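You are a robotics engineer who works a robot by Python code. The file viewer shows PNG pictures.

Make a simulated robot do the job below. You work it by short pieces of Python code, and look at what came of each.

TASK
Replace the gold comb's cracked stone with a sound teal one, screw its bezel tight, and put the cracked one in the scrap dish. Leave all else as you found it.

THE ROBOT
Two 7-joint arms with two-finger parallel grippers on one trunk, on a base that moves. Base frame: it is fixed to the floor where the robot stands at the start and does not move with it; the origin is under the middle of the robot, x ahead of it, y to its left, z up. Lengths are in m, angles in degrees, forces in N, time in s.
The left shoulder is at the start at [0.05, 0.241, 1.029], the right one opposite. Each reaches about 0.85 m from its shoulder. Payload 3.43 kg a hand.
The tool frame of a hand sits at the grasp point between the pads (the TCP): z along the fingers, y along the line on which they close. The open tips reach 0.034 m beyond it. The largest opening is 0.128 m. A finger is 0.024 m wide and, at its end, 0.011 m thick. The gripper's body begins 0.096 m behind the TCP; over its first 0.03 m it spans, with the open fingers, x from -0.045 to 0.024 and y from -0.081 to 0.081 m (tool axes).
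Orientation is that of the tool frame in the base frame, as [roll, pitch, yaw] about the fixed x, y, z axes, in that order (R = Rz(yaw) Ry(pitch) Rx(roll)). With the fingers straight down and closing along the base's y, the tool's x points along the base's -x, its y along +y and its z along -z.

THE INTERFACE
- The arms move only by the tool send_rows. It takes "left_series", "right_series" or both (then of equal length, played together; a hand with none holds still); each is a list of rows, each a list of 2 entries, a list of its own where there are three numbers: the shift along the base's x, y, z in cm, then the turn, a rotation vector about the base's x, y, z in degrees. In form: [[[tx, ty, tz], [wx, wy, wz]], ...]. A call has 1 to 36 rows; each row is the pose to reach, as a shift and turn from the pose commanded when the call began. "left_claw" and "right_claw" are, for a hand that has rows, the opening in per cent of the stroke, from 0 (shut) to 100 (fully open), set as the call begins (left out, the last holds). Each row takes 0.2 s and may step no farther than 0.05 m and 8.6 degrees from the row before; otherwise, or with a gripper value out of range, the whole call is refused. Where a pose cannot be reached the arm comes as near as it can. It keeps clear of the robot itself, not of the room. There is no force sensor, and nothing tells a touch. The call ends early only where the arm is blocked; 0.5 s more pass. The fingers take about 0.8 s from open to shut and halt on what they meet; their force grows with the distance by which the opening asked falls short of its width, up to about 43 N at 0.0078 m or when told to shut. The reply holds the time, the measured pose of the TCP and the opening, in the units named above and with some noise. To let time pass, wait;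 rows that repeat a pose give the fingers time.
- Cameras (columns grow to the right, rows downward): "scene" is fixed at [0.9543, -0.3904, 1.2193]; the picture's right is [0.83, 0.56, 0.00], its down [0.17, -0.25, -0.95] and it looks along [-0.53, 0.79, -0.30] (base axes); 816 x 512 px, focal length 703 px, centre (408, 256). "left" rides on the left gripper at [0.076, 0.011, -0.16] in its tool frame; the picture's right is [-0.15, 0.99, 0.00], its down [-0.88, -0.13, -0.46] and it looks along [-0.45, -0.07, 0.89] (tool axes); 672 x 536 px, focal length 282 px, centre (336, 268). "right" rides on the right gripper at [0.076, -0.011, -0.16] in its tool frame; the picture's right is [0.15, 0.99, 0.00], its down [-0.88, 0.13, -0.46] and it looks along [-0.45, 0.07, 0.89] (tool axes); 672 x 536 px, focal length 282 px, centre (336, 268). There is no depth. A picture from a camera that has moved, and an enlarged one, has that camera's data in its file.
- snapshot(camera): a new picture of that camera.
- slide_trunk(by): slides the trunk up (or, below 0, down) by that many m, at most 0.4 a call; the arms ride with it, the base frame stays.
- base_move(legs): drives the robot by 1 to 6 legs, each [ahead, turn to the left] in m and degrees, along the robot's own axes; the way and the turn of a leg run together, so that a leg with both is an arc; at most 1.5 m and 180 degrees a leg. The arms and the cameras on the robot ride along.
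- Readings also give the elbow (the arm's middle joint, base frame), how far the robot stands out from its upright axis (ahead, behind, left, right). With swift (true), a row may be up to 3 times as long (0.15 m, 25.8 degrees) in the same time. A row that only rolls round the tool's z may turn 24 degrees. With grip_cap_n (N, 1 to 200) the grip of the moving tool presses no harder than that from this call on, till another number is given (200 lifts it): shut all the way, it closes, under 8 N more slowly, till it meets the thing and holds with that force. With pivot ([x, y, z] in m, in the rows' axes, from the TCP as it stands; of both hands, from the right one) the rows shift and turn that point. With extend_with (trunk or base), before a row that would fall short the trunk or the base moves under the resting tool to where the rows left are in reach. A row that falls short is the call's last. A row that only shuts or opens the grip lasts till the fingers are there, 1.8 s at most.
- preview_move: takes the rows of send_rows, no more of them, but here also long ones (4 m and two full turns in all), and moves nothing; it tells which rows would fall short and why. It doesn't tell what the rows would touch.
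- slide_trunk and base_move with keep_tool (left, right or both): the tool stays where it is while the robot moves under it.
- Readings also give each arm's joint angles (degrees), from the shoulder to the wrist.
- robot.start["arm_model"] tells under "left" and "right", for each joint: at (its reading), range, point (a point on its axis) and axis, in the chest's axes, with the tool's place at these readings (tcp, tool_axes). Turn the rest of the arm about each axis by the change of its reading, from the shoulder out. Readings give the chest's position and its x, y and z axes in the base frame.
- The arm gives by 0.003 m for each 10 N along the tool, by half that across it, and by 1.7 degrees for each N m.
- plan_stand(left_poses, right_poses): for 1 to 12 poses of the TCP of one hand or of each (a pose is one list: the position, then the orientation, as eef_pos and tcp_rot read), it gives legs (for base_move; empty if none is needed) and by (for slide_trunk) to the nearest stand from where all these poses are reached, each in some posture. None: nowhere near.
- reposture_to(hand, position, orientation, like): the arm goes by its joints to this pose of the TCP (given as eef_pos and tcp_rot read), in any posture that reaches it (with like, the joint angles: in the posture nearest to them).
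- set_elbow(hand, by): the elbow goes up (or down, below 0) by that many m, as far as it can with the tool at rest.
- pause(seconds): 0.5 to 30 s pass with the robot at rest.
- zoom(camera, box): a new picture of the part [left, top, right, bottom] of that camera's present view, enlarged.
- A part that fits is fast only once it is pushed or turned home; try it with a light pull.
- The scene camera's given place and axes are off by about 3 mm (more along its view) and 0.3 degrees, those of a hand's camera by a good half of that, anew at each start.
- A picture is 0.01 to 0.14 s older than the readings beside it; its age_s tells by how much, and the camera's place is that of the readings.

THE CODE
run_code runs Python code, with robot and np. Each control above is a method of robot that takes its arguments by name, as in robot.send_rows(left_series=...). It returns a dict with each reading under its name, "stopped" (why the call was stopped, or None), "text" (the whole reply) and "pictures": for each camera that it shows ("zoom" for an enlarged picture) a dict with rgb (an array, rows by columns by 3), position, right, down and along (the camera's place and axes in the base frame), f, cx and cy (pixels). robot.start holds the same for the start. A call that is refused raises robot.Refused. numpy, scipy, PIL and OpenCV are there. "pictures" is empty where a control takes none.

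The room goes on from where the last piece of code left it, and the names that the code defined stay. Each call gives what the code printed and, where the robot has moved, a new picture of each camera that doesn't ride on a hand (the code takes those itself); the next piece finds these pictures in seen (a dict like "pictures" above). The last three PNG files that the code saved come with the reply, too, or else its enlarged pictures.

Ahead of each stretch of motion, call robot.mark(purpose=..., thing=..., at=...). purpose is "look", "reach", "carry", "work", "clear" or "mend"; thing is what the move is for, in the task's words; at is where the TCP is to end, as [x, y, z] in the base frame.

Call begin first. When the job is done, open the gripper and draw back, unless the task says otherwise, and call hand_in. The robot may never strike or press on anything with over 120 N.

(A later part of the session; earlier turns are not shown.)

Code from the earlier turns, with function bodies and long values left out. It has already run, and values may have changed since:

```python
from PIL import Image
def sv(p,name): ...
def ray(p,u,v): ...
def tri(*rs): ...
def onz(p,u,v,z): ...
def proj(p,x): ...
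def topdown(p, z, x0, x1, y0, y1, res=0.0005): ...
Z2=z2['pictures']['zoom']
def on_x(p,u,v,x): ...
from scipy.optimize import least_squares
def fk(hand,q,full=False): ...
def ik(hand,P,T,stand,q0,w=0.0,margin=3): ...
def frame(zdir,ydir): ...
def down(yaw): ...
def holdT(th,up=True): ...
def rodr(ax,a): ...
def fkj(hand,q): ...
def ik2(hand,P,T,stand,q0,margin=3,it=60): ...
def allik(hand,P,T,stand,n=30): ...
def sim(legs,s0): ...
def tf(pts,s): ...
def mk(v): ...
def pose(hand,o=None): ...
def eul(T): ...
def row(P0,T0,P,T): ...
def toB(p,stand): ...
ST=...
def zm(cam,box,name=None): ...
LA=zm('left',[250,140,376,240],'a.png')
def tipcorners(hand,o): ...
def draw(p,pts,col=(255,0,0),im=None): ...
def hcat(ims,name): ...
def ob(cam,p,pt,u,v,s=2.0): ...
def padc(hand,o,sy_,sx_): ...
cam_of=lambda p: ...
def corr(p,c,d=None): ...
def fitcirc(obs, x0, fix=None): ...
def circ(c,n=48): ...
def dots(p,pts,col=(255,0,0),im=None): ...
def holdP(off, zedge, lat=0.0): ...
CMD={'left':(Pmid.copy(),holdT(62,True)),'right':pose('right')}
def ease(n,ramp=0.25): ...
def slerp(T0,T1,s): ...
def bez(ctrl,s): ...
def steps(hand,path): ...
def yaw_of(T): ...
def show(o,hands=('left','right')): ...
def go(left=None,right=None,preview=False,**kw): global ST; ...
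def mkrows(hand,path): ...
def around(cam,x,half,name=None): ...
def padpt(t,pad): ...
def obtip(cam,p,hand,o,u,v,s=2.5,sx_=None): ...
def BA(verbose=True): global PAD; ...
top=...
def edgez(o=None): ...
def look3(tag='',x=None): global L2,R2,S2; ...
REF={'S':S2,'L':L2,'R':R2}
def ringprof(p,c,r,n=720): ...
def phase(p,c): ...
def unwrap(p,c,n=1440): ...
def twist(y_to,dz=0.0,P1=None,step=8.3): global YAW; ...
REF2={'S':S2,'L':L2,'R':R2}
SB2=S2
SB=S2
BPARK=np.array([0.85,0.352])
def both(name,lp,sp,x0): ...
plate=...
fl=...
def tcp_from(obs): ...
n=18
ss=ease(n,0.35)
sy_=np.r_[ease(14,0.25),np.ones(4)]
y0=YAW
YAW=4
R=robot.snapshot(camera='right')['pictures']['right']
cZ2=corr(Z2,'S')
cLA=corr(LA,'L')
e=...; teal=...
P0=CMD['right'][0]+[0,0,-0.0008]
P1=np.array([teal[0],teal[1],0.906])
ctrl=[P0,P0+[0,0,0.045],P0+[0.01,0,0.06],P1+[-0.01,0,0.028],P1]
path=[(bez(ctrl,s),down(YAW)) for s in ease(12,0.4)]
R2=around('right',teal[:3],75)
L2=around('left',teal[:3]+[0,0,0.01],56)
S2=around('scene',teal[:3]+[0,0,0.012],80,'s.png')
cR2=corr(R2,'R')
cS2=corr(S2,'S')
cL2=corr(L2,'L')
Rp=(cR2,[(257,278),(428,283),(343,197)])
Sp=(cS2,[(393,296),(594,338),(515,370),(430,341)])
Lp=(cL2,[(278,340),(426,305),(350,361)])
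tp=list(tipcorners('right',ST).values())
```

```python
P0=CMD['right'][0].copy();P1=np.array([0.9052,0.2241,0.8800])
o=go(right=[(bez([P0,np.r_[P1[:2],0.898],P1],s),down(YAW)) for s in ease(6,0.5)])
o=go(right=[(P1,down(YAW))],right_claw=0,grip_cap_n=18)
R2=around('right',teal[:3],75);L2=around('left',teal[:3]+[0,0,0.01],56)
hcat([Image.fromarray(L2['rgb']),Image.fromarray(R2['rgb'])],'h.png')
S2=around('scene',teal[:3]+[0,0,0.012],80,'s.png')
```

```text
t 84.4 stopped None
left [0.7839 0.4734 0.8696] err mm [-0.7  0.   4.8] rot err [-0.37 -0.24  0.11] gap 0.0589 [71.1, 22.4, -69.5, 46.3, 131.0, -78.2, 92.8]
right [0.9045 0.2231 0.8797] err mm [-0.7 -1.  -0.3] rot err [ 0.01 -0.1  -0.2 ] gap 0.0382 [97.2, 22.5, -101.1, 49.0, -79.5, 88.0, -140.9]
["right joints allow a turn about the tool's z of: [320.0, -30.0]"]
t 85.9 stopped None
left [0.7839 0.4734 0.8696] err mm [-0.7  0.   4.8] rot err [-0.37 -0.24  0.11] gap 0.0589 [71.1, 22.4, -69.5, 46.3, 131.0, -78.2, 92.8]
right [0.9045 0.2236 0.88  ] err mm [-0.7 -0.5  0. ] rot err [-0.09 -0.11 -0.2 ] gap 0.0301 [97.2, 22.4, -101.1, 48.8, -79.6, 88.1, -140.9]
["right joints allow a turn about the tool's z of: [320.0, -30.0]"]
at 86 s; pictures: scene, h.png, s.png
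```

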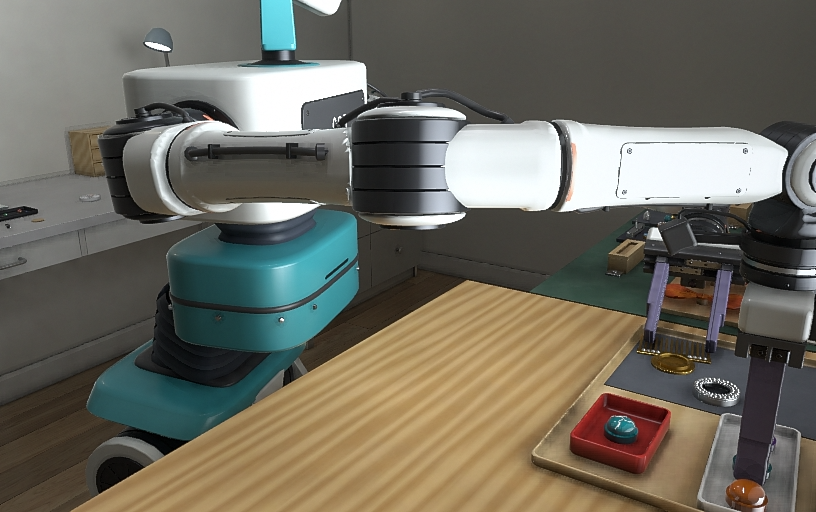

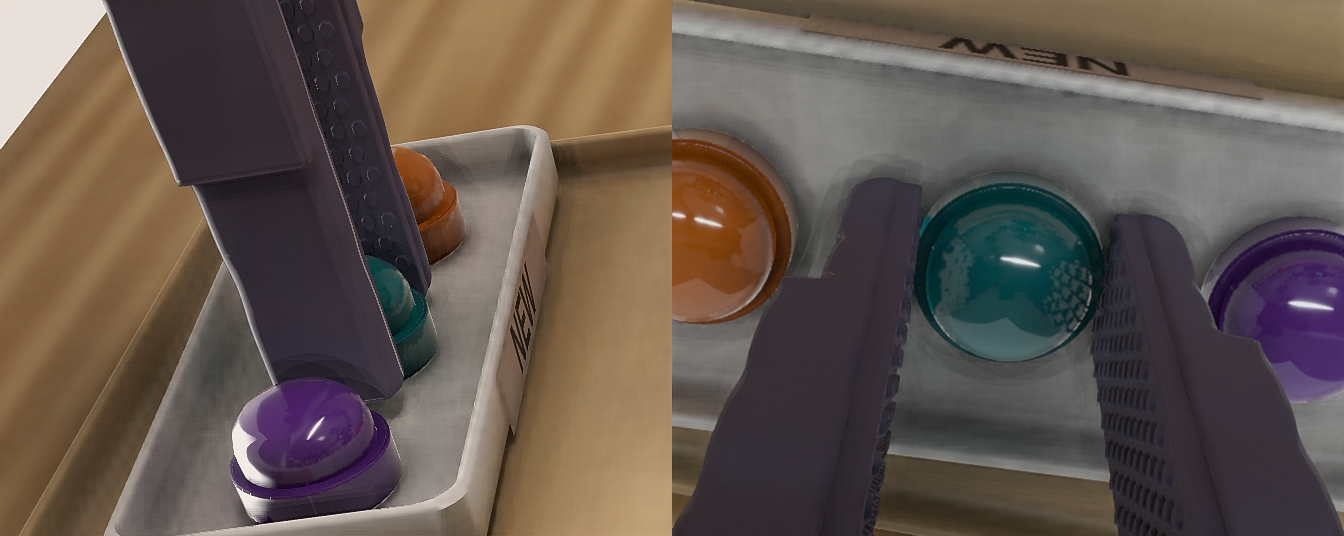

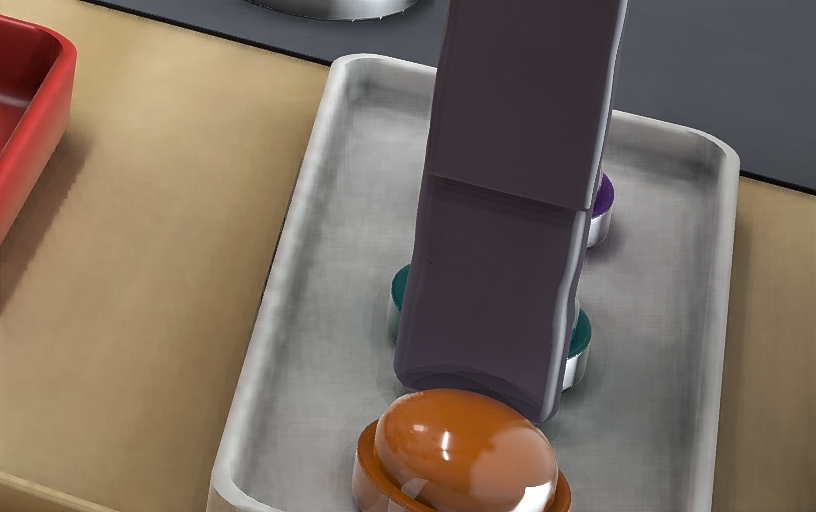

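```python
P0=CMD['right'][0].copy();P1=np.array([0.7914,0.4036,0.889])
robot.mark(purpose='carry',thing="sound teal stone",at=[0.7914,0.4036,0.882])
ctrl=[P0,P0+[0,0,0.05],P0+[-0.015,0.02,0.06],P1+[0.01,-0.03,0.04],P1+[0,0,0.03],P1]
ss=ease(17,0.35);y0=YAW;YAW=10
path=[(bez(ctrl,s),down(y0+(YAW-y0)*np.clip((s-0.2)/0.6,0,1))) for s in ss]
print([p[0].round(3).tolist() for p in path],steps('right',path))
o=go(right=path)
def look3(x=None,hs=(68,56,60)):
    global S2,L2,R2,cS2,cL2,cR2
    x=np.array([0.7914,0.4036,0.852]) if x is None else np.array(x)
    S2=around('scene',x+[0,0.005,0.003],hs[0],'s.png')
    L2=around('left',x,hs[1]);R2=around('right',x,hs[2])
    hcat([Image.fromarray(L2['rgb']),Image.fromarray(R2['rgb'])],'h.png')
    cR2=corr(R2,'R');cS2=corr(S2,'S');cL2=corr(L2,'L')
look3()
```

```text
[[0.905, 0.224, 0.884], [0.905, 0.225, 0.892], [0.903, 0.227, 0.9], [0.9, 0.231, 0.91], [0.893, 0.241, 0.918], [0.883, 0.256, 0.924], [0.87, 0.276, 0.928], [0.855, 0.299, 0.929], [0.839, 0.323, 0.927], [0.824, 0.346, 0.925], [0.812, 0.367, 0.92], [0.802, 0.384, 0.914], [0.796, 0.395, 0.908], [0.793, 0.4, 0.902], [0.792, 0.403, 0.896], [0.791, 0.403, 0.892], [0.791, 0.404, 0.889]] (np.float64(0.028564980804138423), np.float64(0.7872973867019533))
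t 89.6 stopped None
left [0.784  0.4733 0.8696] err mm [-0.6 -0.1  4.8] rot err [-0.28 -0.18  0.02] gap 0.0589 [71.3, 22.5, -69.5, 46.5, 131.0, -78.2, 93.0]
right [0.7903 0.4028 0.8894] err mm [-1.1 -0.8  0.4] rot err [-0.12  0.08 -0.2 ] gap 0.0301 [99.1, 3.3, -100.5, 53.7, -76.7, 87.7, -123.2]
["right joints allow a turn about the tool's z of: [300.0, -50.0]"]
at 90 s; pictures: scene, s.png, h.png
```

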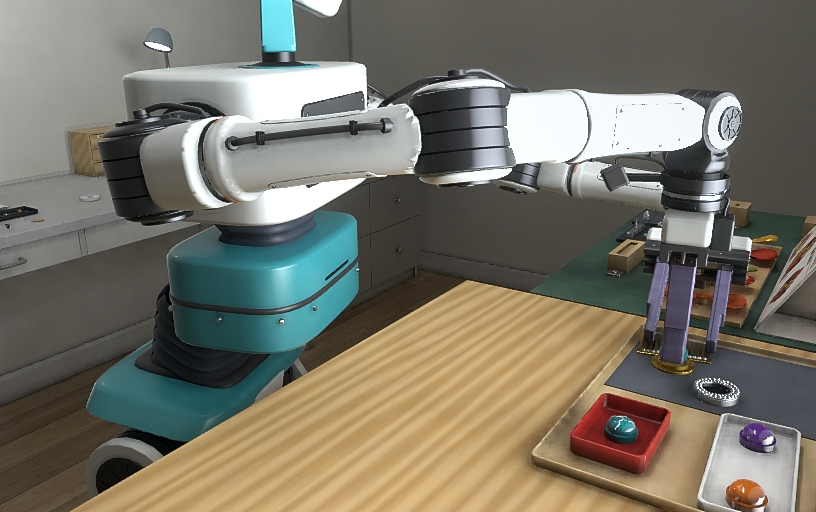

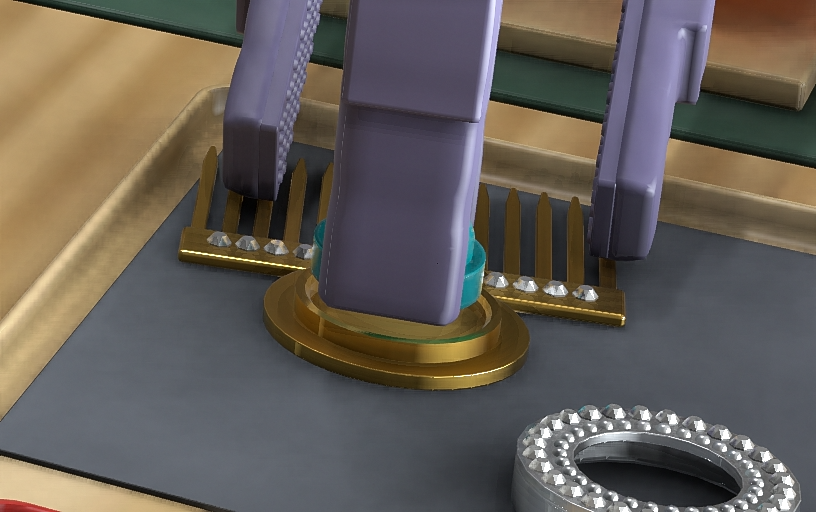

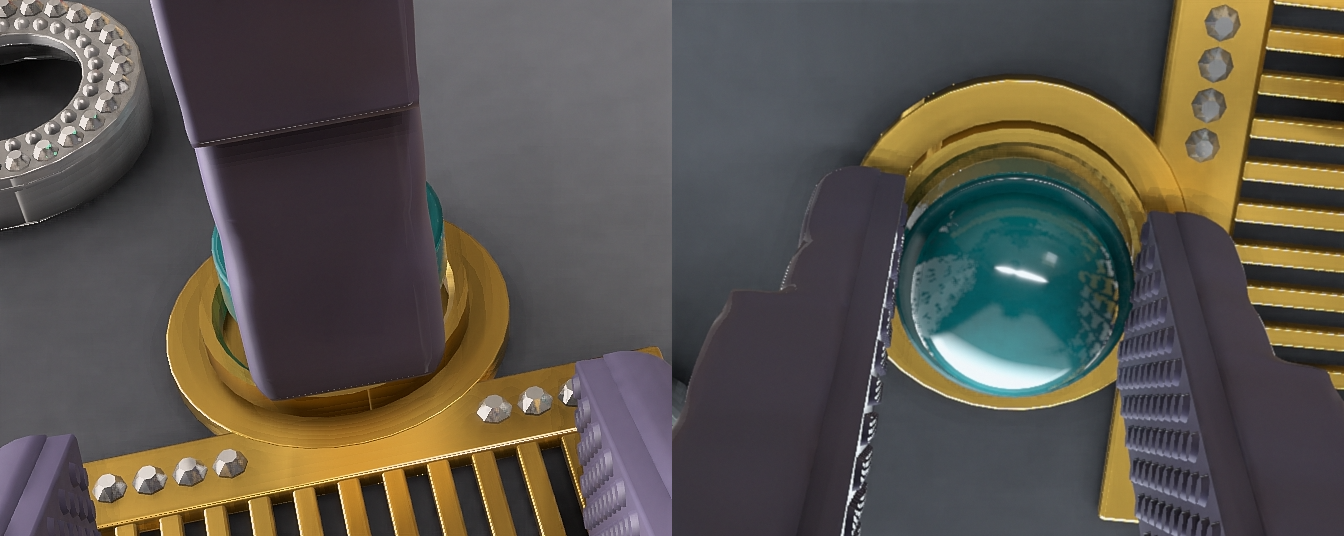

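```python
def sil(p,uvs,r,z0):
    # centre line (in plan) of an upright cylinder from its two silhouette edges: returns point and normal
    ds=[ray(p,*uv)[1][:2] for uv in uvs];ds=[d/np.linalg.norm(d) for d in ds];d=ds[0]+ds[1];d/=np.linalg.norm(d)
    return np.array(p['position'][:2]),np.array([-d[1],d[0]])
pR=fitcirc([(cR2,[(348,79),(348,409),(512,210),(194,160)])],plate,{2:0.8434});print('plate R',pR)
pS=fitcirc([(cS2,[(264,305),(529,340),(420,378)])],plate,{2:0.8434});print('plate S',pS)
pL=fitcirc([(cL2,[(167,340),(509,305),(340,447)])],plate,{2:0.8434});print('plate L',pL)
for zf in (0.858,0.859,0.860):
    sR=fitcirc([(cR2,[(225,285),(461,290),(343,174),(343,398)])],fl,{2:zf});print('stone R',sR,'off',((sR[0]-pR[0])[:2]*1000).round(2))
for n_,p,uvs,pc in [('S',cS2,[(313,245),(486,270)],pS[0]),('L',cL2,[(211,245),(444,215)],pL[0])]:
    o_,nn=sil(p,uvs,0.0157,0.858);print(n_,'normal',nn,'stone - plate along normal mm',-((pc[:2]-o_)@nn)*1000)
```

```text
plate R (array([0.7921, 0.4049, 0.8434, 0.0244]), np.float64(0.17))
plate S (array([0.792 , 0.4032, 0.8434, 0.0244]), np.float64(0.0))
plate L (array([0.7925, 0.4045, 0.8434, 0.0244]), np.float64(0.0))
stone R (array([0.7918, 0.4048, 0.858 , 0.0157]), np.float64(0.15)) off [-0.3  -0.04]
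stone R (array([0.7914, 0.4047, 0.859 , 0.0156]), np.float64(0.15)) off [-0.69 -0.17]
stone R (array([0.791 , 0.4046, 0.86  , 0.0155]), np.float64(0.15)) off [-1.07 -0.3 ]
S normal [-0.9797 -0.2003] stone - plate along normal mm 0.6823222364780227
L normal [0.9837 0.1798] stone - plate along normal mm -1.0243335373334135
at 90 s; pictures: none, as the robot has not moved
```

```python
P0=CMD['right'][0].copy();P1=P0+[0.0007,0.0002,0];P1[2]=0.8812
o=go(right=[(np.r_[P1[:2],z_],down(YAW)) for z_ in (0.888,0.886,0.884,0.8823,0.8812)])
look3()
```

```text
t 91.0 stopped None
left [0.7839 0.4733 0.8696] err mm [-0.7 -0.1  4.8] rot err [-0.28 -0.18  0.02] gap 0.0589 [71.3, 22.5, -69.5, 46.5, 131.0, -78.2, 93.0]
right [0.7912 0.4037 0.8813] err mm [-0.9 -0.1  0.1] rot err [-0.12  0.08 -0.2 ] gap 0.0301 [98.4, 3.2, -100.7, 53.6, -77.1, 87.0, -123.2]
["right joints allow a turn about the tool's z of: [300.0, -50.0]"]
at 91 s; pictures: scene, s.png, h.png
```

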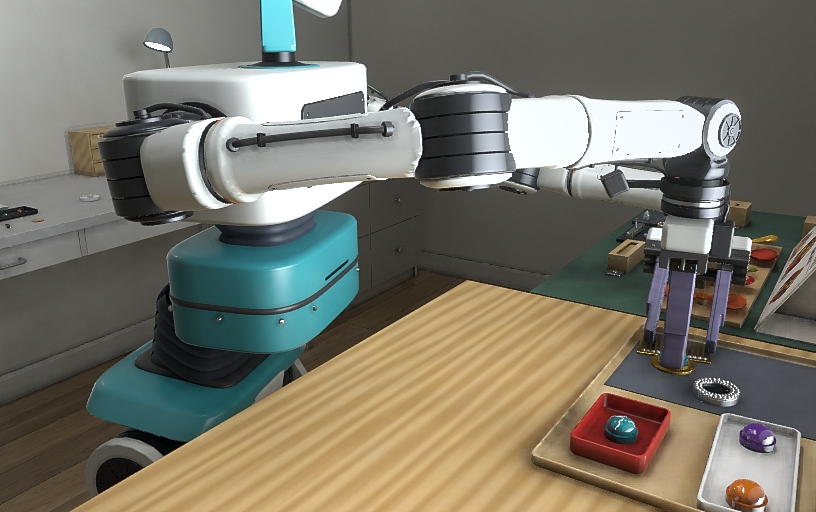

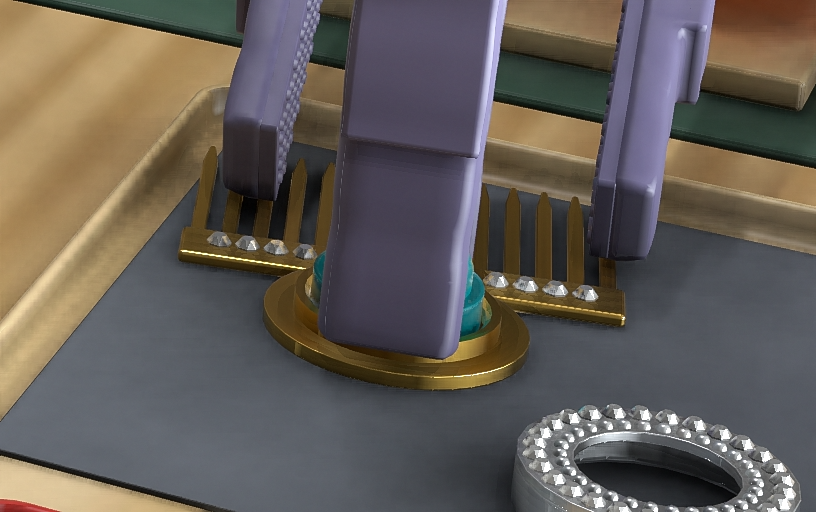

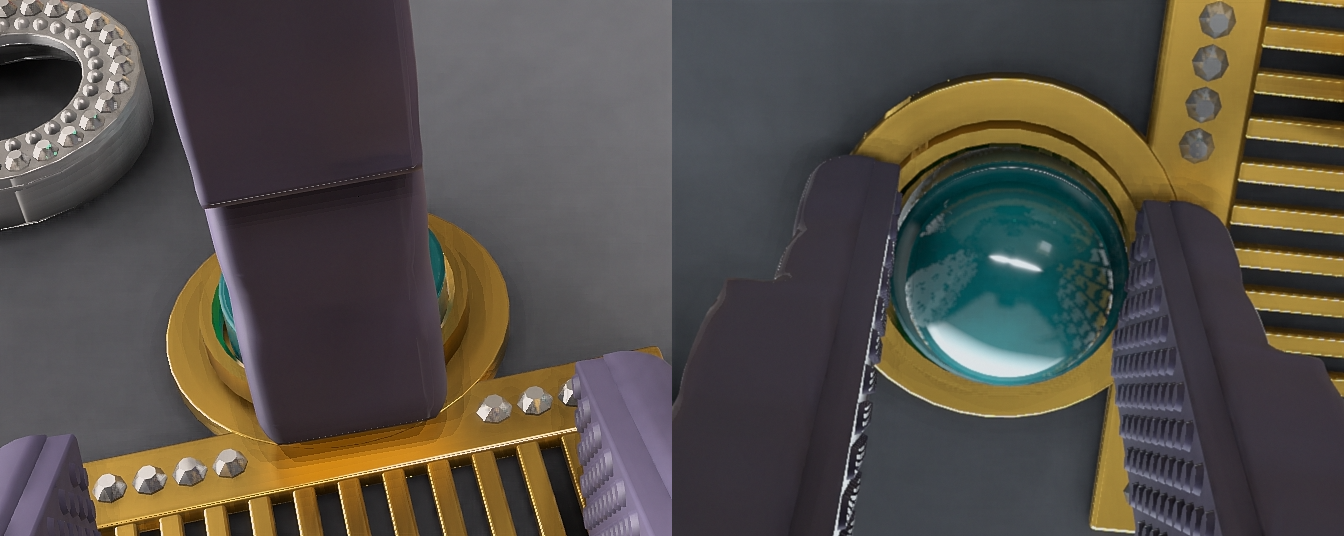

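```python
bz,e=fitcirc([(cS2,[(517,448),(798,487),(655,411)]),(cL2,[(146,70),(100,155),(20,178)])],[*BPARK,0.85,0.0236],{3:0.0236,2:0.8502});print(bz,e)
P0=CMD['right'][0]+[0,0,0.0006]
robot.mark(purpose='clear',thing="sound teal stone",at=(P0+[0,0,0.025]).tolist())
o=go(right=[(P0,down(YAW))],right_claw=44)
P1=np.array([0.8503,0.3525,0.897])
robot.mark(purpose='reach',thing="bezel",at=[0.8503,0.3525,0.878])
ctrl=[P0,P0+[0,0,0.035],P0+[0.005,-0.005,0.05],P1+[0,0,0.022],P1]
ss=ease(10,0.4);y0=YAW;YAW=34
path=[(bez(ctrl,s),down(y0+(YAW-y0)*np.clip((s-0.15)/0.75,0,1))) for s in ss]
print([p[0].round(3).tolist() for p in path],steps('right',path))
o=go(right=path)
look3([0.82,0.378,0.852],(80,90,110))
Sn=around('scene',[0.7914,0.4086,0.855],68);Ln=around('left',[0.7914,0.4036,0.852],56)
hcat([Image.fromarray(Sn['rgb']),Image.fromarray(Ln['rgb'])],'a.png')
```

```text
[0.8481 0.3553 0.8502 0.0236] 2.44
t 91.7 stopped None
left [0.7839 0.4733 0.8696] err mm [-0.7 -0.1  4.8] rot err [-0.28 -0.18  0.02] gap 0.0589 [71.3, 22.5, -69.5, 46.5, 131.0, -78.2, 93.0]
right [0.791  0.4034 0.8816] err mm [-1.1 -0.4 -0.2] rot err [-0.12  0.08 -0.2 ] gap 0.056 [98.5, 3.3, -100.7, 53.9, -77.1, 87.0, -123.1]
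["right joints allow a turn about the tool's z of: [300.0, -50.0]"]
[[0.792, 0.404, 0.887], [0.793, 0.403, 0.896], [0.795, 0.401, 0.907], [0.802, 0.395, 0.916], [0.812, 0.386, 0.92], [0.825, 0.374, 0.919], [0.839, 0.363, 0.913], [0.847, 0.356, 0.906], [0.85, 0.353, 0.9], [0.85, 0.352, 0.897]] (np.float64(0.018637306822863103), np.float64(4.475524475524479))
t 94.0 stopped None
left [0.7839 0.4733 0.8696] err mm [-0.7 -0.1  4.8] rot err [-0.28 -0.18  0.02] gap 0.0589 [71.3, 22.5, -69.5, 46.5, 131.0, -78.2, 93.0]
right [0.8495 0.3517 0.897 ] err mm [-0.8 -0.8  0. ] rot err [-0.11 -0.19 -0.1 ] gap 0.056 [98.2, 6.8, -99.0, 45.0, -78.7, 90.1, -159.0]
["right joints allow a turn about the tool's z of: [340.0, -10.0]"]
at 94 s; pictures: scene, s.png, h.png, a.png
```

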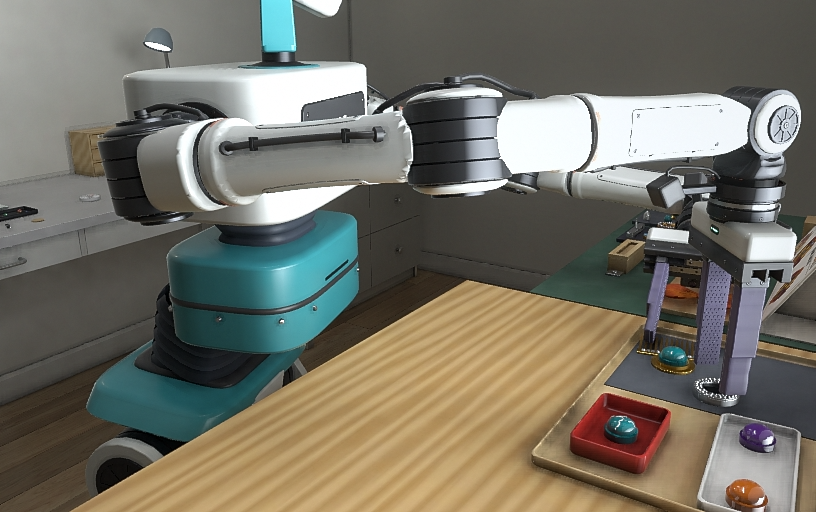

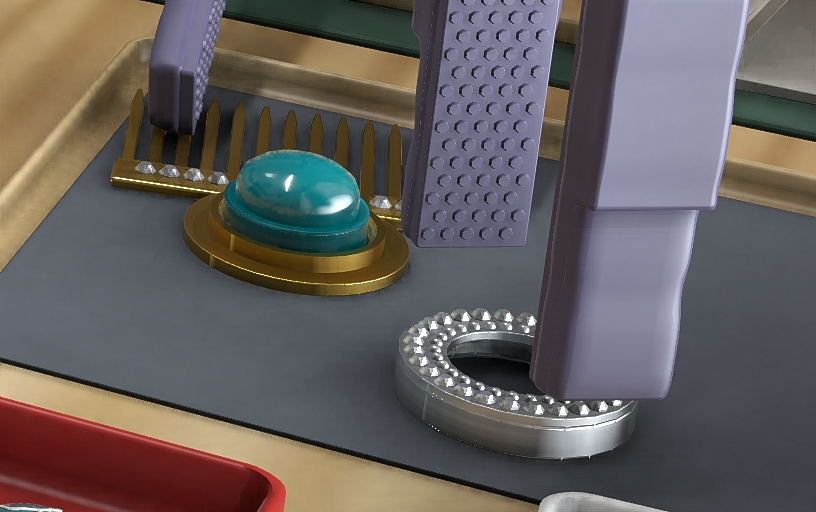

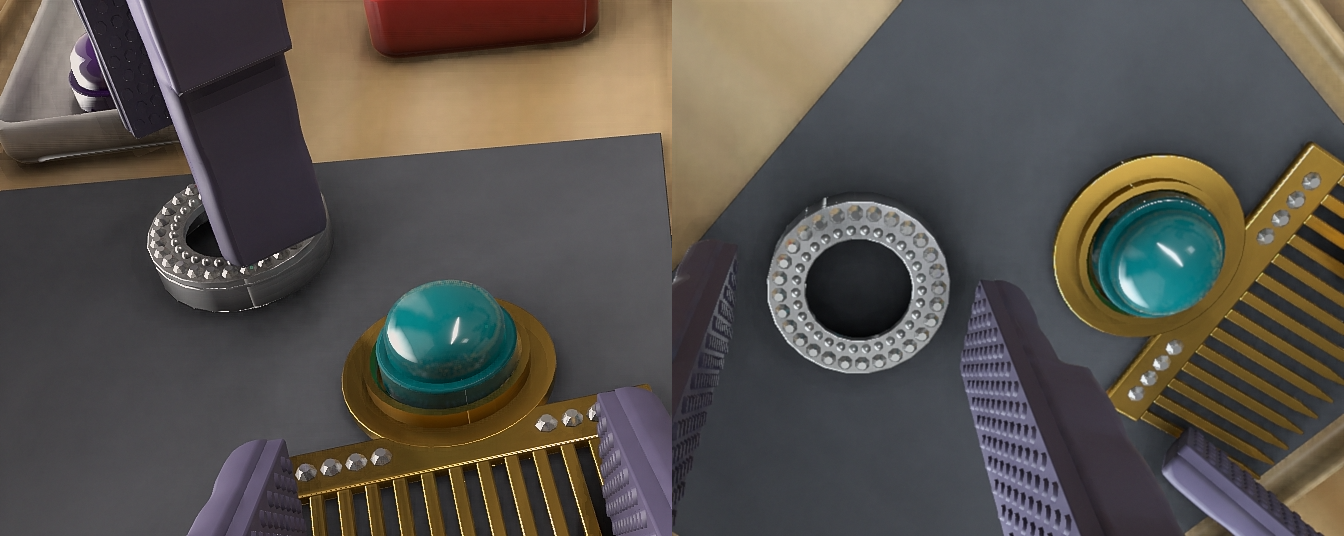

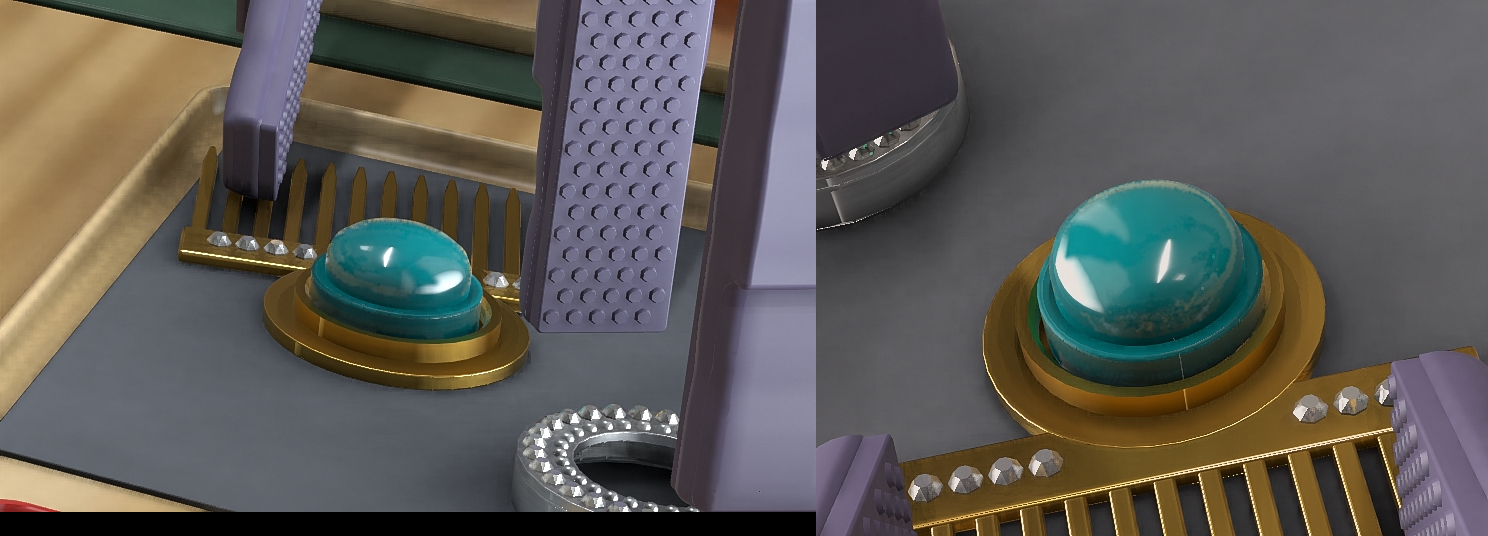

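```python
print('new flange',fitcirc([(corr(Ln,'L'),[(221,290),(447,262),(337,358)]),(corr(Sn,'S'),[(312,278),(483,300),(405,320)])],fl),'old',fl)
Rp=(cR2,[(96,288),(278,288),(187,201),(187,373)]);Sp=(cS2,[(398,348),(540,418),(440,394),(630,402)]);Lp=(cL2,[(147,237),(230,285),(170,272),(300,259)])
print('R',fitcirc([Rp],bz,{2:0.8502}));print('S',fitcirc([Sp],bz,{2:0.8502,3:0.0236}));print('L',fitcirc([Lp],bz,{2:0.8502,3:0.0236}));print('all',fitcirc([Rp,Sp,Lp],bz,{3:0.0236}))
print('plate',fitcirc([(cR2,[(382,250),(573,240),(480,155),(480,336)])],plate,{2:0.8434}))
```

```text
new flange (array([0.7917, 0.4039, 0.8508, 0.0158]), np.float64(0.27)) old [0.792  0.4041 0.8512 0.0157]
R (array([0.8502, 0.3549, 0.8502, 0.0236]), np.float64(0.03))
S (array([0.8489, 0.3531, 0.8502, 0.0236]), np.float64(0.65))
L (array([0.8482, 0.3557, 0.8502, 0.0236]), np.float64(0.95))
all (array([0.8492, 0.3549, 0.8494, 0.0236]), np.float64(1.24))
plate (array([0.7927, 0.405 , 0.8434, 0.0248]), np.float64(0.02))
at 94 s; pictures: none, as the robot has not moved
```

```python
P0=CMD['right'][0].copy();P1=np.array([0.8507,0.3544,0.8784])
o=go(right=[(bez([P0,np.r_[P1[:2],0.892],P1],s),down(YAW)) for s in ease(5,0.5)])
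o=go(right=[(P1,down(YAW))],right_claw=0,grip_cap_n=35)
if 0.044<ST['right_finger_gap']<0.048:
    P0=P1;P1=np.array([0.7922,0.4042,0.8945])
    robot.mark(purpose='carry',thing="bezel",at=[0.7922,0.4042,0.884])
    ctrl=[P0,P0+[0,0,0.035],P0+[-0.008,0.008,0.05],P1+[0.002,-0.002,0.032],P1+[0,0,0.022],P1]
    ss=ease(13,0.4);y0=YAW;YAW=50
    path=[(bez(ctrl,s),down(y0+(YAW-y0)*np.clip((s-0.35)/0.45,0,1))) for s in ss]
    print([p[0].round(3).tolist() for p in path],steps('right',path))
    o=go(right=path)
look3([0.7914,0.4036,0.856],(68,60,66))
```

```text
t 95.4 stopped None
left [0.7839 0.4733 0.8696] err mm [-0.7 -0.1  4.8] rot err [-0.28 -0.18  0.02] gap 0.0589 [71.3, 22.5, -69.5, 46.5, 131.0, -78.2, 93.0]
right [0.8499 0.3542 0.8781] err mm [-0.8 -0.2 -0.3] rot err [-0.19 -0.25 -0.1 ] gap 0.056 [96.4, 6.5, -99.5, 45.0, -79.4, 88.4, -158.7]
["right joints allow a turn about the tool's z of: [340.0, -10.0]"]
t 96.7 stopped None
left [0.7839 0.4733 0.8696] err mm [-0.7 -0.1  4.8] rot err [-0.28 -0.18  0.02] gap 0.0589 [71.3, 22.5, -69.5, 46.5, 131.0, -78.2, 93.0]
right [0.8498 0.3546 0.8782] err mm [-0.9  0.2 -0.2] rot err [-0.05 -0.28 -0.2 ] gap 0.0457 [96.5, 6.6, -99.5, 45.2, -79.5, 88.3, -158.6]
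["right joints allow a turn about the tool's z of: [340.0, -10.0]"]
[[0.851, 0.354, 0.883], [0.85, 0.355, 0.89], [0.848, 0.357, 0.899], [0.844, 0.36, 0.909], [0.836, 0.368, 0.916], [0.825, 0.376, 0.92], [0.814, 0.386, 0.921], [0.804, 0.394, 0.919], [0.797, 0.4, 0.914], [0.794, 0.403, 0.908], [0.792, 0.404, 0.902], [0.792, 0.404, 0.897], [0.792, 0.404, 0.894]] (np.float64(0.01449920298451839), np.float64(3.832688409802837))
t 99.7 stopped None
left [0.7839 0.4733 0.8696] err mm [-0.7 -0.1  4.8] rot err [-0.28 -0.18  0.02] gap 0.0589 [71.0, 22.3, -69.5, 46.2, 131.0, -78.2, 92.6]
right [0.7917 0.4052 0.896 ] err mm [-0.5  1.   1.5] rot err [ 0.01 -0.14 -0.  ] gap 0.0456 [98.4, 3.3, -98.5, 53.6, -78.6, 88.6, -163.0]
["right joints allow a turn about the tool's z of: [340.0, -10.0]"]
at 100 s; pictures: scene, s.png, h.png
```

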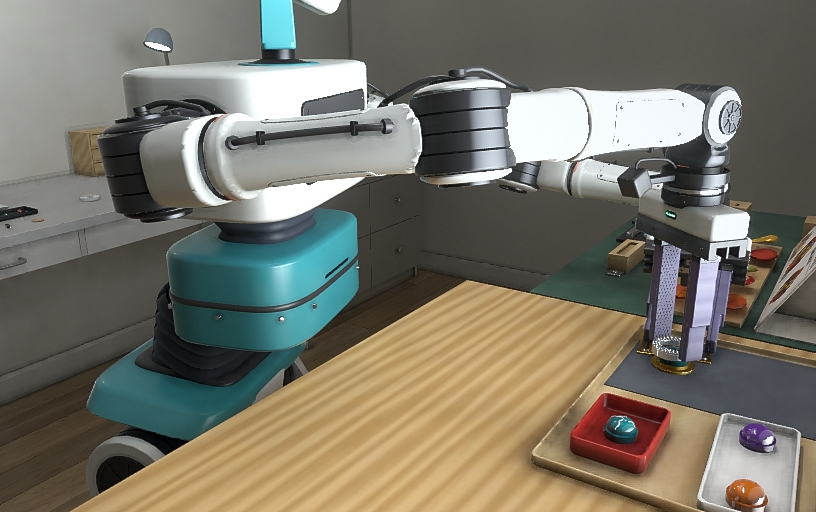

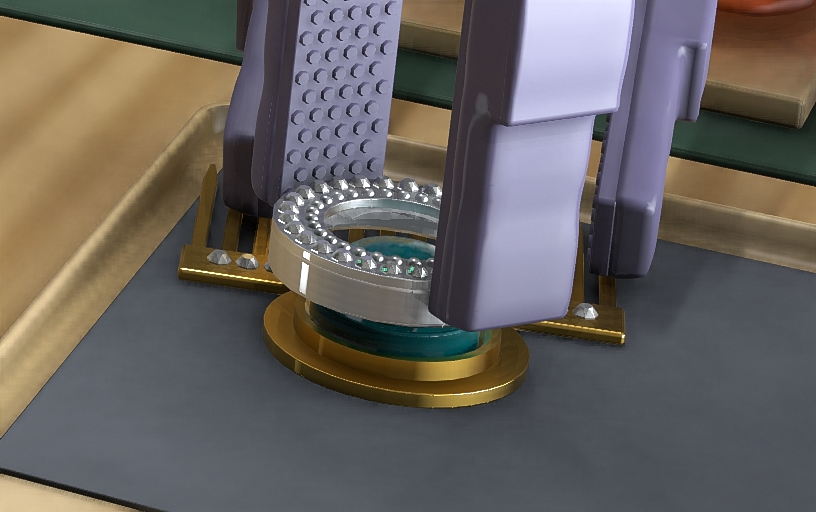

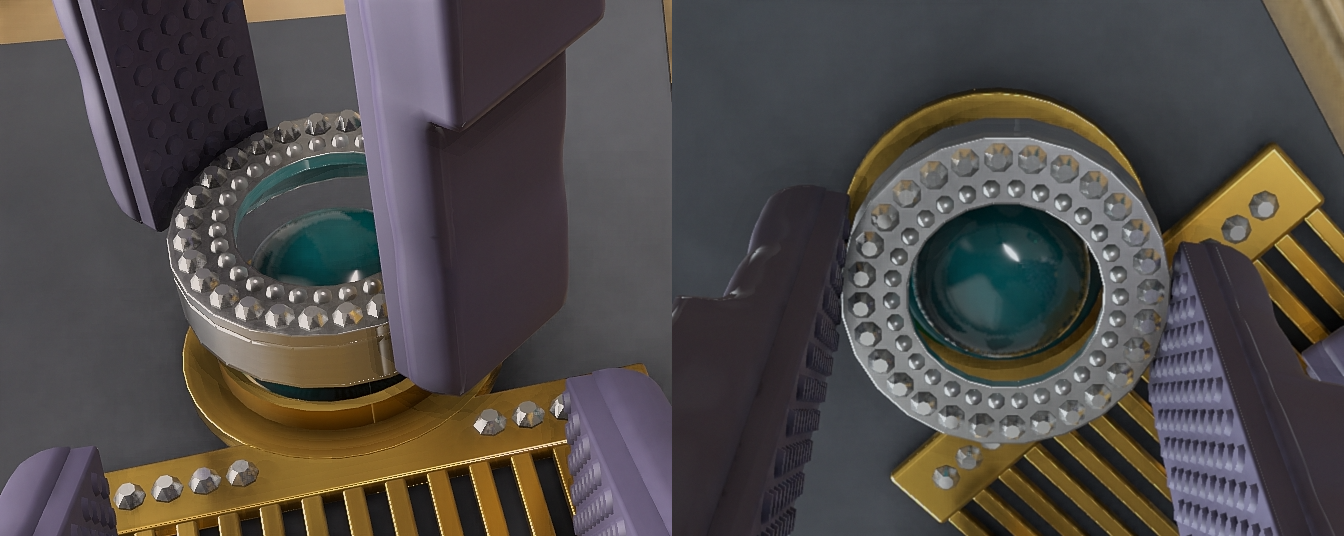

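```python
pR=fitcirc([(cR2,[(325,89),(178,188),(471,183),(240,116),(410,117)])],plate,{2:0.8434,3:0.0245});print('plate R',pR)
pS=fitcirc([(cS2,[(264,323),(529,358),(420,396)])],plate,{2:0.8434});print('plate S',pS)
pL=fitcirc([(cL2,[(183,360),(345,458),(225,430),(450,427)])],plate,{2:0.8434,3:0.0245});print('plate L',pL)
sets=[(cR2,[(171,292),(499,292),(335,137),(335,444)],pR[0]),(cS2,[(271,220),(400,281),(310,255)],pS[0]),(cL2,[(167,240),(315,336),(215,317),(385,324)],pL[0])]
def f(x):
    r=[]
    for p,uv,pc in sets:
        for u,v in uv:
            q=onz(p,u,v,x[2]);r.append((np.hypot(q[0]-pc[0]-x[0],q[1]-pc[1]-x[1])-0.0236)*1000)
    return np.array(r)
r=least_squares(f,[0,0,0.867],x_scale=0.001);print(r.x,r.fun.round(2))
bR=fitcirc([sets[0][:2]],top,{2:r.x[2]});print(bR,'in tool',pose('right')[1].T@(bR[0][:3]-pose('right')[0]))
OFF=r.x.copy()
```

```text
plate R (array([0.7936, 0.404 , 0.8434, 0.0245]), np.float64(0.3))
plate S (array([0.792 , 0.4032, 0.8434, 0.0244]), np.float64(0.0))
plate L (array([0.792 , 0.4047, 0.8434, 0.0245]), np.float64(0.59))
[-0.0014 -0.0001  0.8664] [-0.54  0.   -0.51  0.18  0.29  0.22  0.1   0.1  -0.33  0.24 -0.36]
(array([0.7921, 0.4043, 0.8664, 0.0234]), np.float64(0.05)) in tool [ 0.0005 -0.0008  0.0296]
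at 100 s; pictures: none, as the robot has not moved
```

```python
P0=CMD['right'][0].copy();P1=P0+[0.0014,0.0001,0]
o=go(right=[(np.r_[P1[:2],z_],down(YAW)) for z_ in (0.8935,0.891,0.888,0.8855,0.8838,0.8828)])
look3([0.7914,0.4036,0.853],(68,60,66))
```

```text
t 100.9 stopped None
left [0.7839 0.4733 0.8696] err mm [-0.7 -0.1  4.8] rot err [-0.28 -0.18  0.02] gap 0.0589 [71.1, 22.3, -69.6, 46.2, 131.0, -78.2, 92.6]
right [0.7937 0.405  0.8836] err mm [0.1 0.7 0.8] rot err [ 0.09 -0.21 -0.  ] gap 0.0456 [97.5, 3.3, -98.8, 53.6, -79.2, 87.7, -163.1]
["right joints allow a turn about the tool's z of: [340.0, -10.0]"]
at 101 s; pictures: scene, s.png, h.png
```

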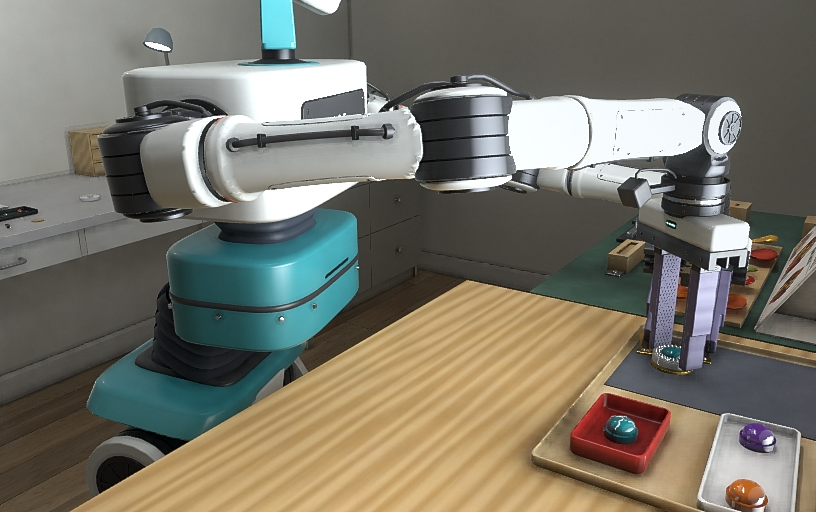

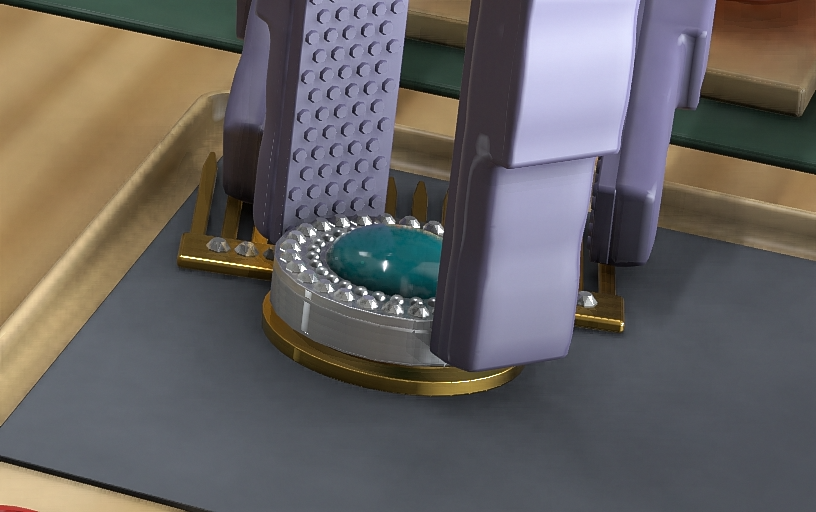

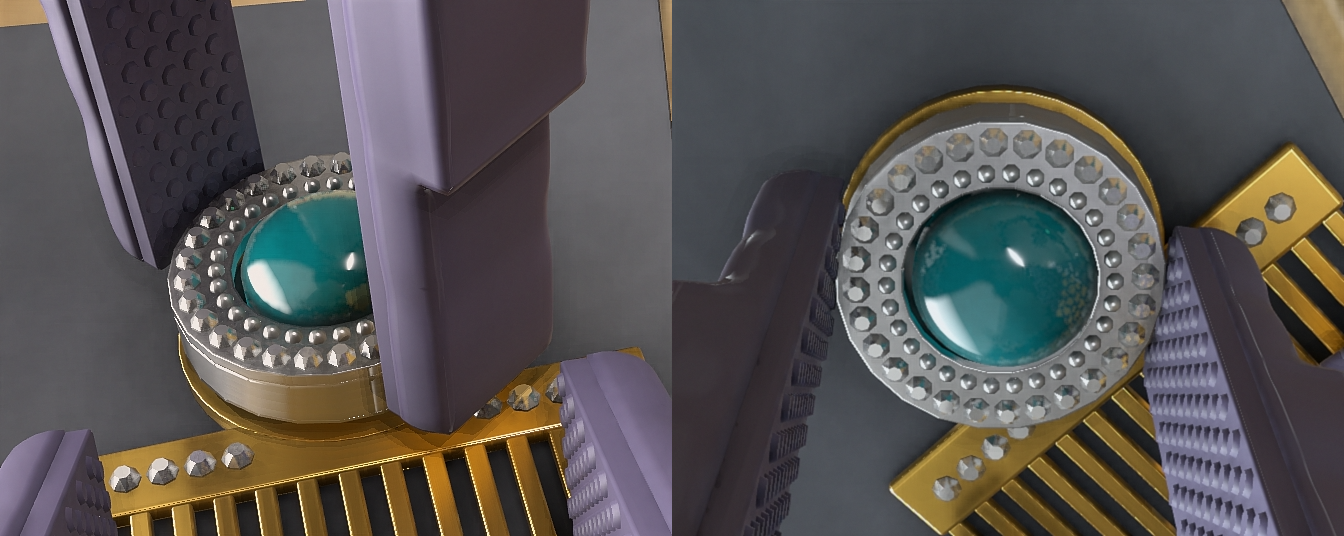

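```python
robot.mark(purpose='work',thing="bezel",at=[0.7932,0.4042,0.881])
SE=S2
P0=CMD['right'][0].copy()
o=go(right=twist(-262,P1=P0+[-0.0006,0,-0.0016],step=8.0)[:0] or None) if False else None
YAW=50
path=twist(-82,P1=P0+[-0.0005,0,-0.0011])
o=go(right=path)
look3([0.7914,0.4036,0.853],(68,60,66))
hcat([Image.fromarray(SE['rgb']).crop((150,170,650,430)),Image.fromarray(S2['rgb']).crop((150,170,650,430))],'a.png')
```

```text
t 104.7 stopped None
left [0.7838 0.4733 0.8696] err mm [-0.8 -0.1  4.8] rot err [-0.28 -0.18  0.02] gap 0.0589 [71.0, 22.3, -69.6, 46.2, 130.9, -78.2, 92.6]
right [0.7931 0.4039 0.8834] err mm [ 0.  -0.4  1.7] rot err [-0.   0.  -0.4] gap 0.0456 [100.5, 2.9, -105.3, 53.8, -72.8, 84.6, -31.6]
["right joints allow a turn about the tool's z of: [210.0, -140.0]"]
at 105 s; pictures: scene, s.png, h.png, a.png
```

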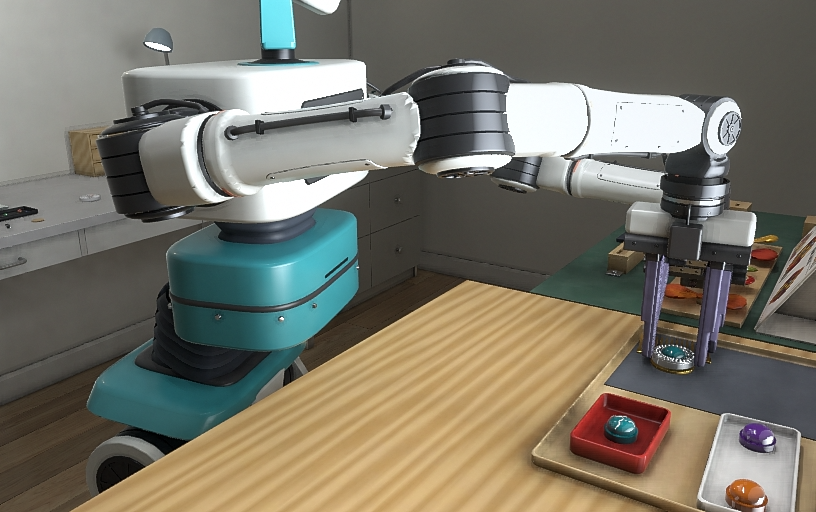

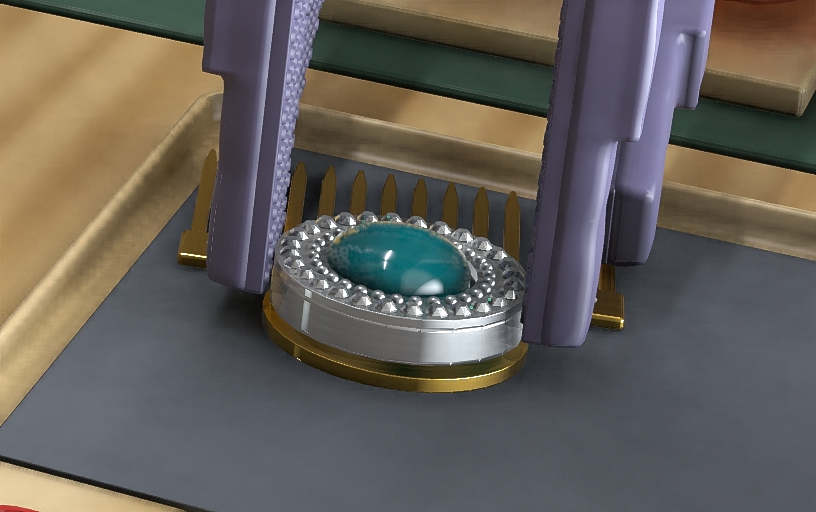

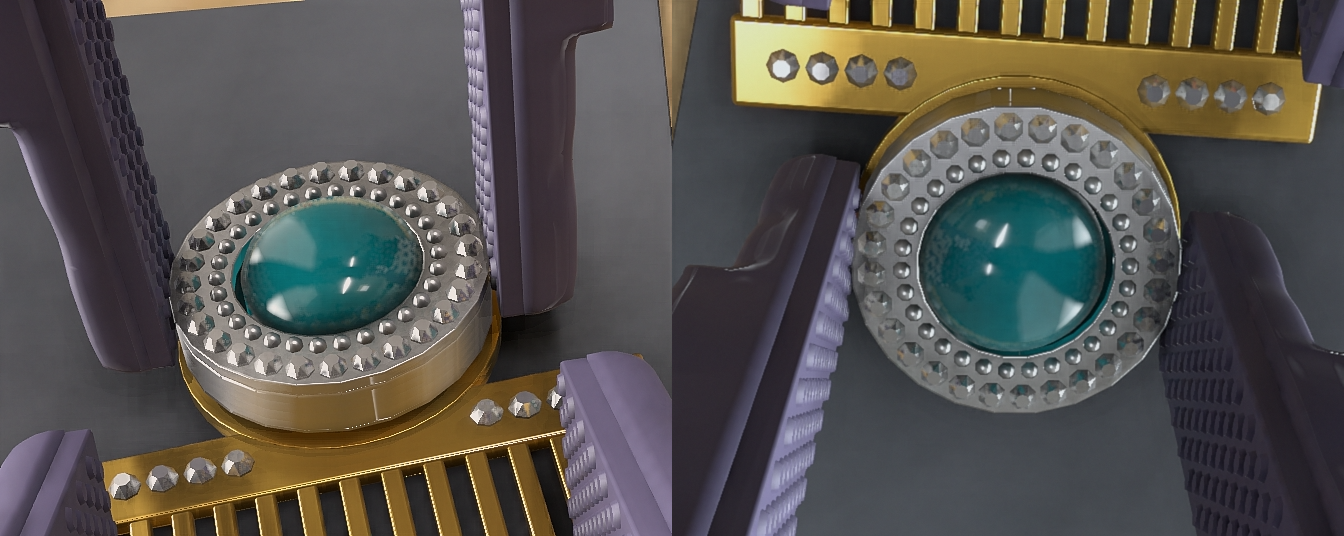

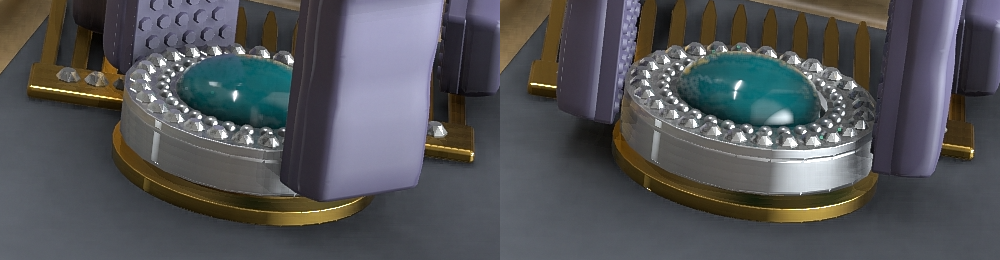

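```python
from scipy.ndimage import map_coordinates, gaussian_filter1d
def prof(p,c,a0=-78,da=22):
    p=corr(p,'S');im=np.asarray(p['rgb']).astype(float);zs=np.arange(0.836,0.861,0.00005);an=np.radians(np.linspace(a0-da,a0+da,60))
    X=np.stack([np.broadcast_to(c[0]+0.0238*np.cos(an),(len(zs),60)),np.broadcast_to(c[1]+0.0238*np.sin(an),(len(zs),60)),np.broadcast_to(zs[:,None],(len(zs),60))],-1)-p['position']
    zz=X@p['along'];u=p['cx']+p['f']*(X@p['right'])/zz;v=p['cy']+p['f']*(X@p['down'])/zz
    return zs,np.stack([map_coordinates(im[...,k],[v,u],order=1) for k in range(3)],-1)
def gapm(p,c):
    zs,I=prof(p,c);gold=(I[...,0]-I[...,2]).mean(1);gold=gaussian_filter1d(gold,1)
    k=np.argmax(gold);half=0.5*np.percentile(gold[gold>0.4*gold[k]],50)
    idx=np.where(gold>max(12,half*0.5))[0]
    lum=gaussian_filter1d(I[...,2].mean(1),1);d=np.gradient(lum)
    lo=zs[idx[0]];sel=(zs>lo+0.002)&(zs<lo+0.0095);zb=zs[sel][np.argmax(d[sel])]
    return round((zb-lo)*1000,2),I
ims=[]
for n_,p,c in [('0',REF['S'],(0.793,0.402)),('312',REF2['S'],(0.7917,0.402)),('502',SB2,(0.7925,0.403)),('636',SB,(0.7917,0.403)),('now',S2,(0.7917,0.404))]:
    g,I=gapm(p,c);print(n_,g);ims.append(Image.fromarray(I[::-1].astype(np.uint8)).resize((150,500)))
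hcat(ims,'a.png')
```

```text
0 4.2
312 2.75
502 2.9
636 2.75
now 2.75
at 105 s; pictures: a.png
```

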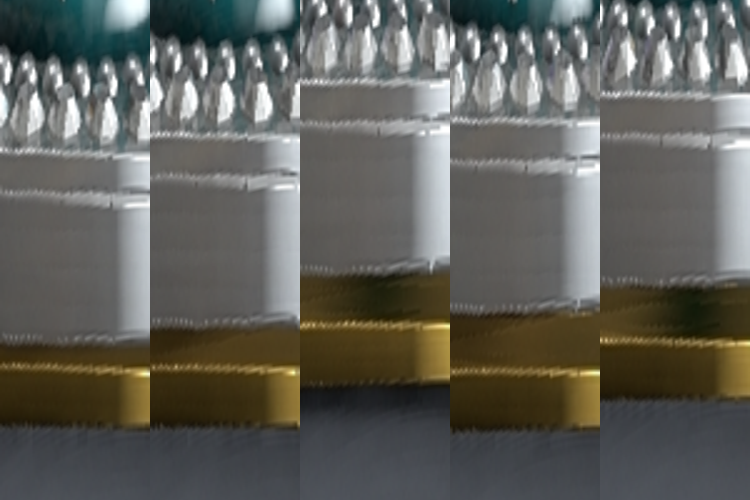

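```python
def hm(p,c):
    zs,I=prof(p,c);lum=I.sum(2).mean(1);hp=gaussian_filter1d(lum,1.5)-gaussian_filter1d(lum,8)
    gold=gaussian_filter1d((I[...,0]-I[...,2]).mean(1),2);lo=zs[np.where(gold>20)[0][0]]
    def pk(a,b):
        s=np.where((zs>lo+a)&(zs<lo+b))[0];k=s[np.argmax(hp[s])];y=hp[k-1:k+2];return zs[k]+0.00005*0.5*(y[0]-y[2])/(y[0]-2*y[1]+y[2])
    z1=pk(0.002,0.0036);z2=pk(z1-lo+0.0102,z1-lo+0.0132);z3=pk(z2-lo-0.0027,z2-lo-0.0014) if True else 0
    return round((z2-z1)*1000,2),round((z3-z1)*1000,2),round((z1-lo)*1000,2)
HREF=[('0',REF['S'],(0.793,0.402)),('312',REF2['S'],(0.7917,0.402)),('502',SB2,(0.7925,0.403)),('636',SB,(0.7917,0.403)),('in132',S2,(0.7917,0.404))]
for n_,p,c in HREF: print(n_,hm(p,c))
P0=CMD['right'][0].copy()
path=twist(-283,P1=P0+[0,0,-0.0002])
go(right=path,preview=True)
o=go(right=path)
look3([0.7914,0.4036,0.853],(68,60,66))
print(hm(S2,(0.7917,0.404)))
```

```text
0 (np.float64(10.82), np.float64(8.66), np.float64(2.78))
312 (np.float64(11.67), np.float64(9.53), np.float64(2.79))
502 (np.float64(12.19), np.float64(10.05), np.float64(2.96))
636 (np.float64(12.56), np.float64(10.45), np.float64(2.78))
in132 (np.float64(12.37), np.float64(10.24), np.float64(2.78))
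[(np.float64(8.000000000008e-06), np.float64(8.040000000000035))]
every row is in reach
t 110.4 stopped None
left [0.784  0.4734 0.8696] err mm [-0.6  0.   4.8] rot err [-0.28 -0.18  0.02] gap 0.0591 [71.1, 22.4, -69.5, 46.3, 130.9, -78.2, 92.7]
right [0.7924 0.4054 0.8822] err mm [-0.7  1.1  0.7] rot err [ 0.17 -0.14 -0.2 ] gap 0.0456 [108.9, -1.3, -124.2, 53.6, -53.3, 75.9, 164.9]
["right joints allow a turn about the tool's z of: [10.0, -340.0]"]
(np.float64(11.84), np.float64(9.71), np.float64(2.77))
at 110 s; pictures: scene, s.png, h.png
```

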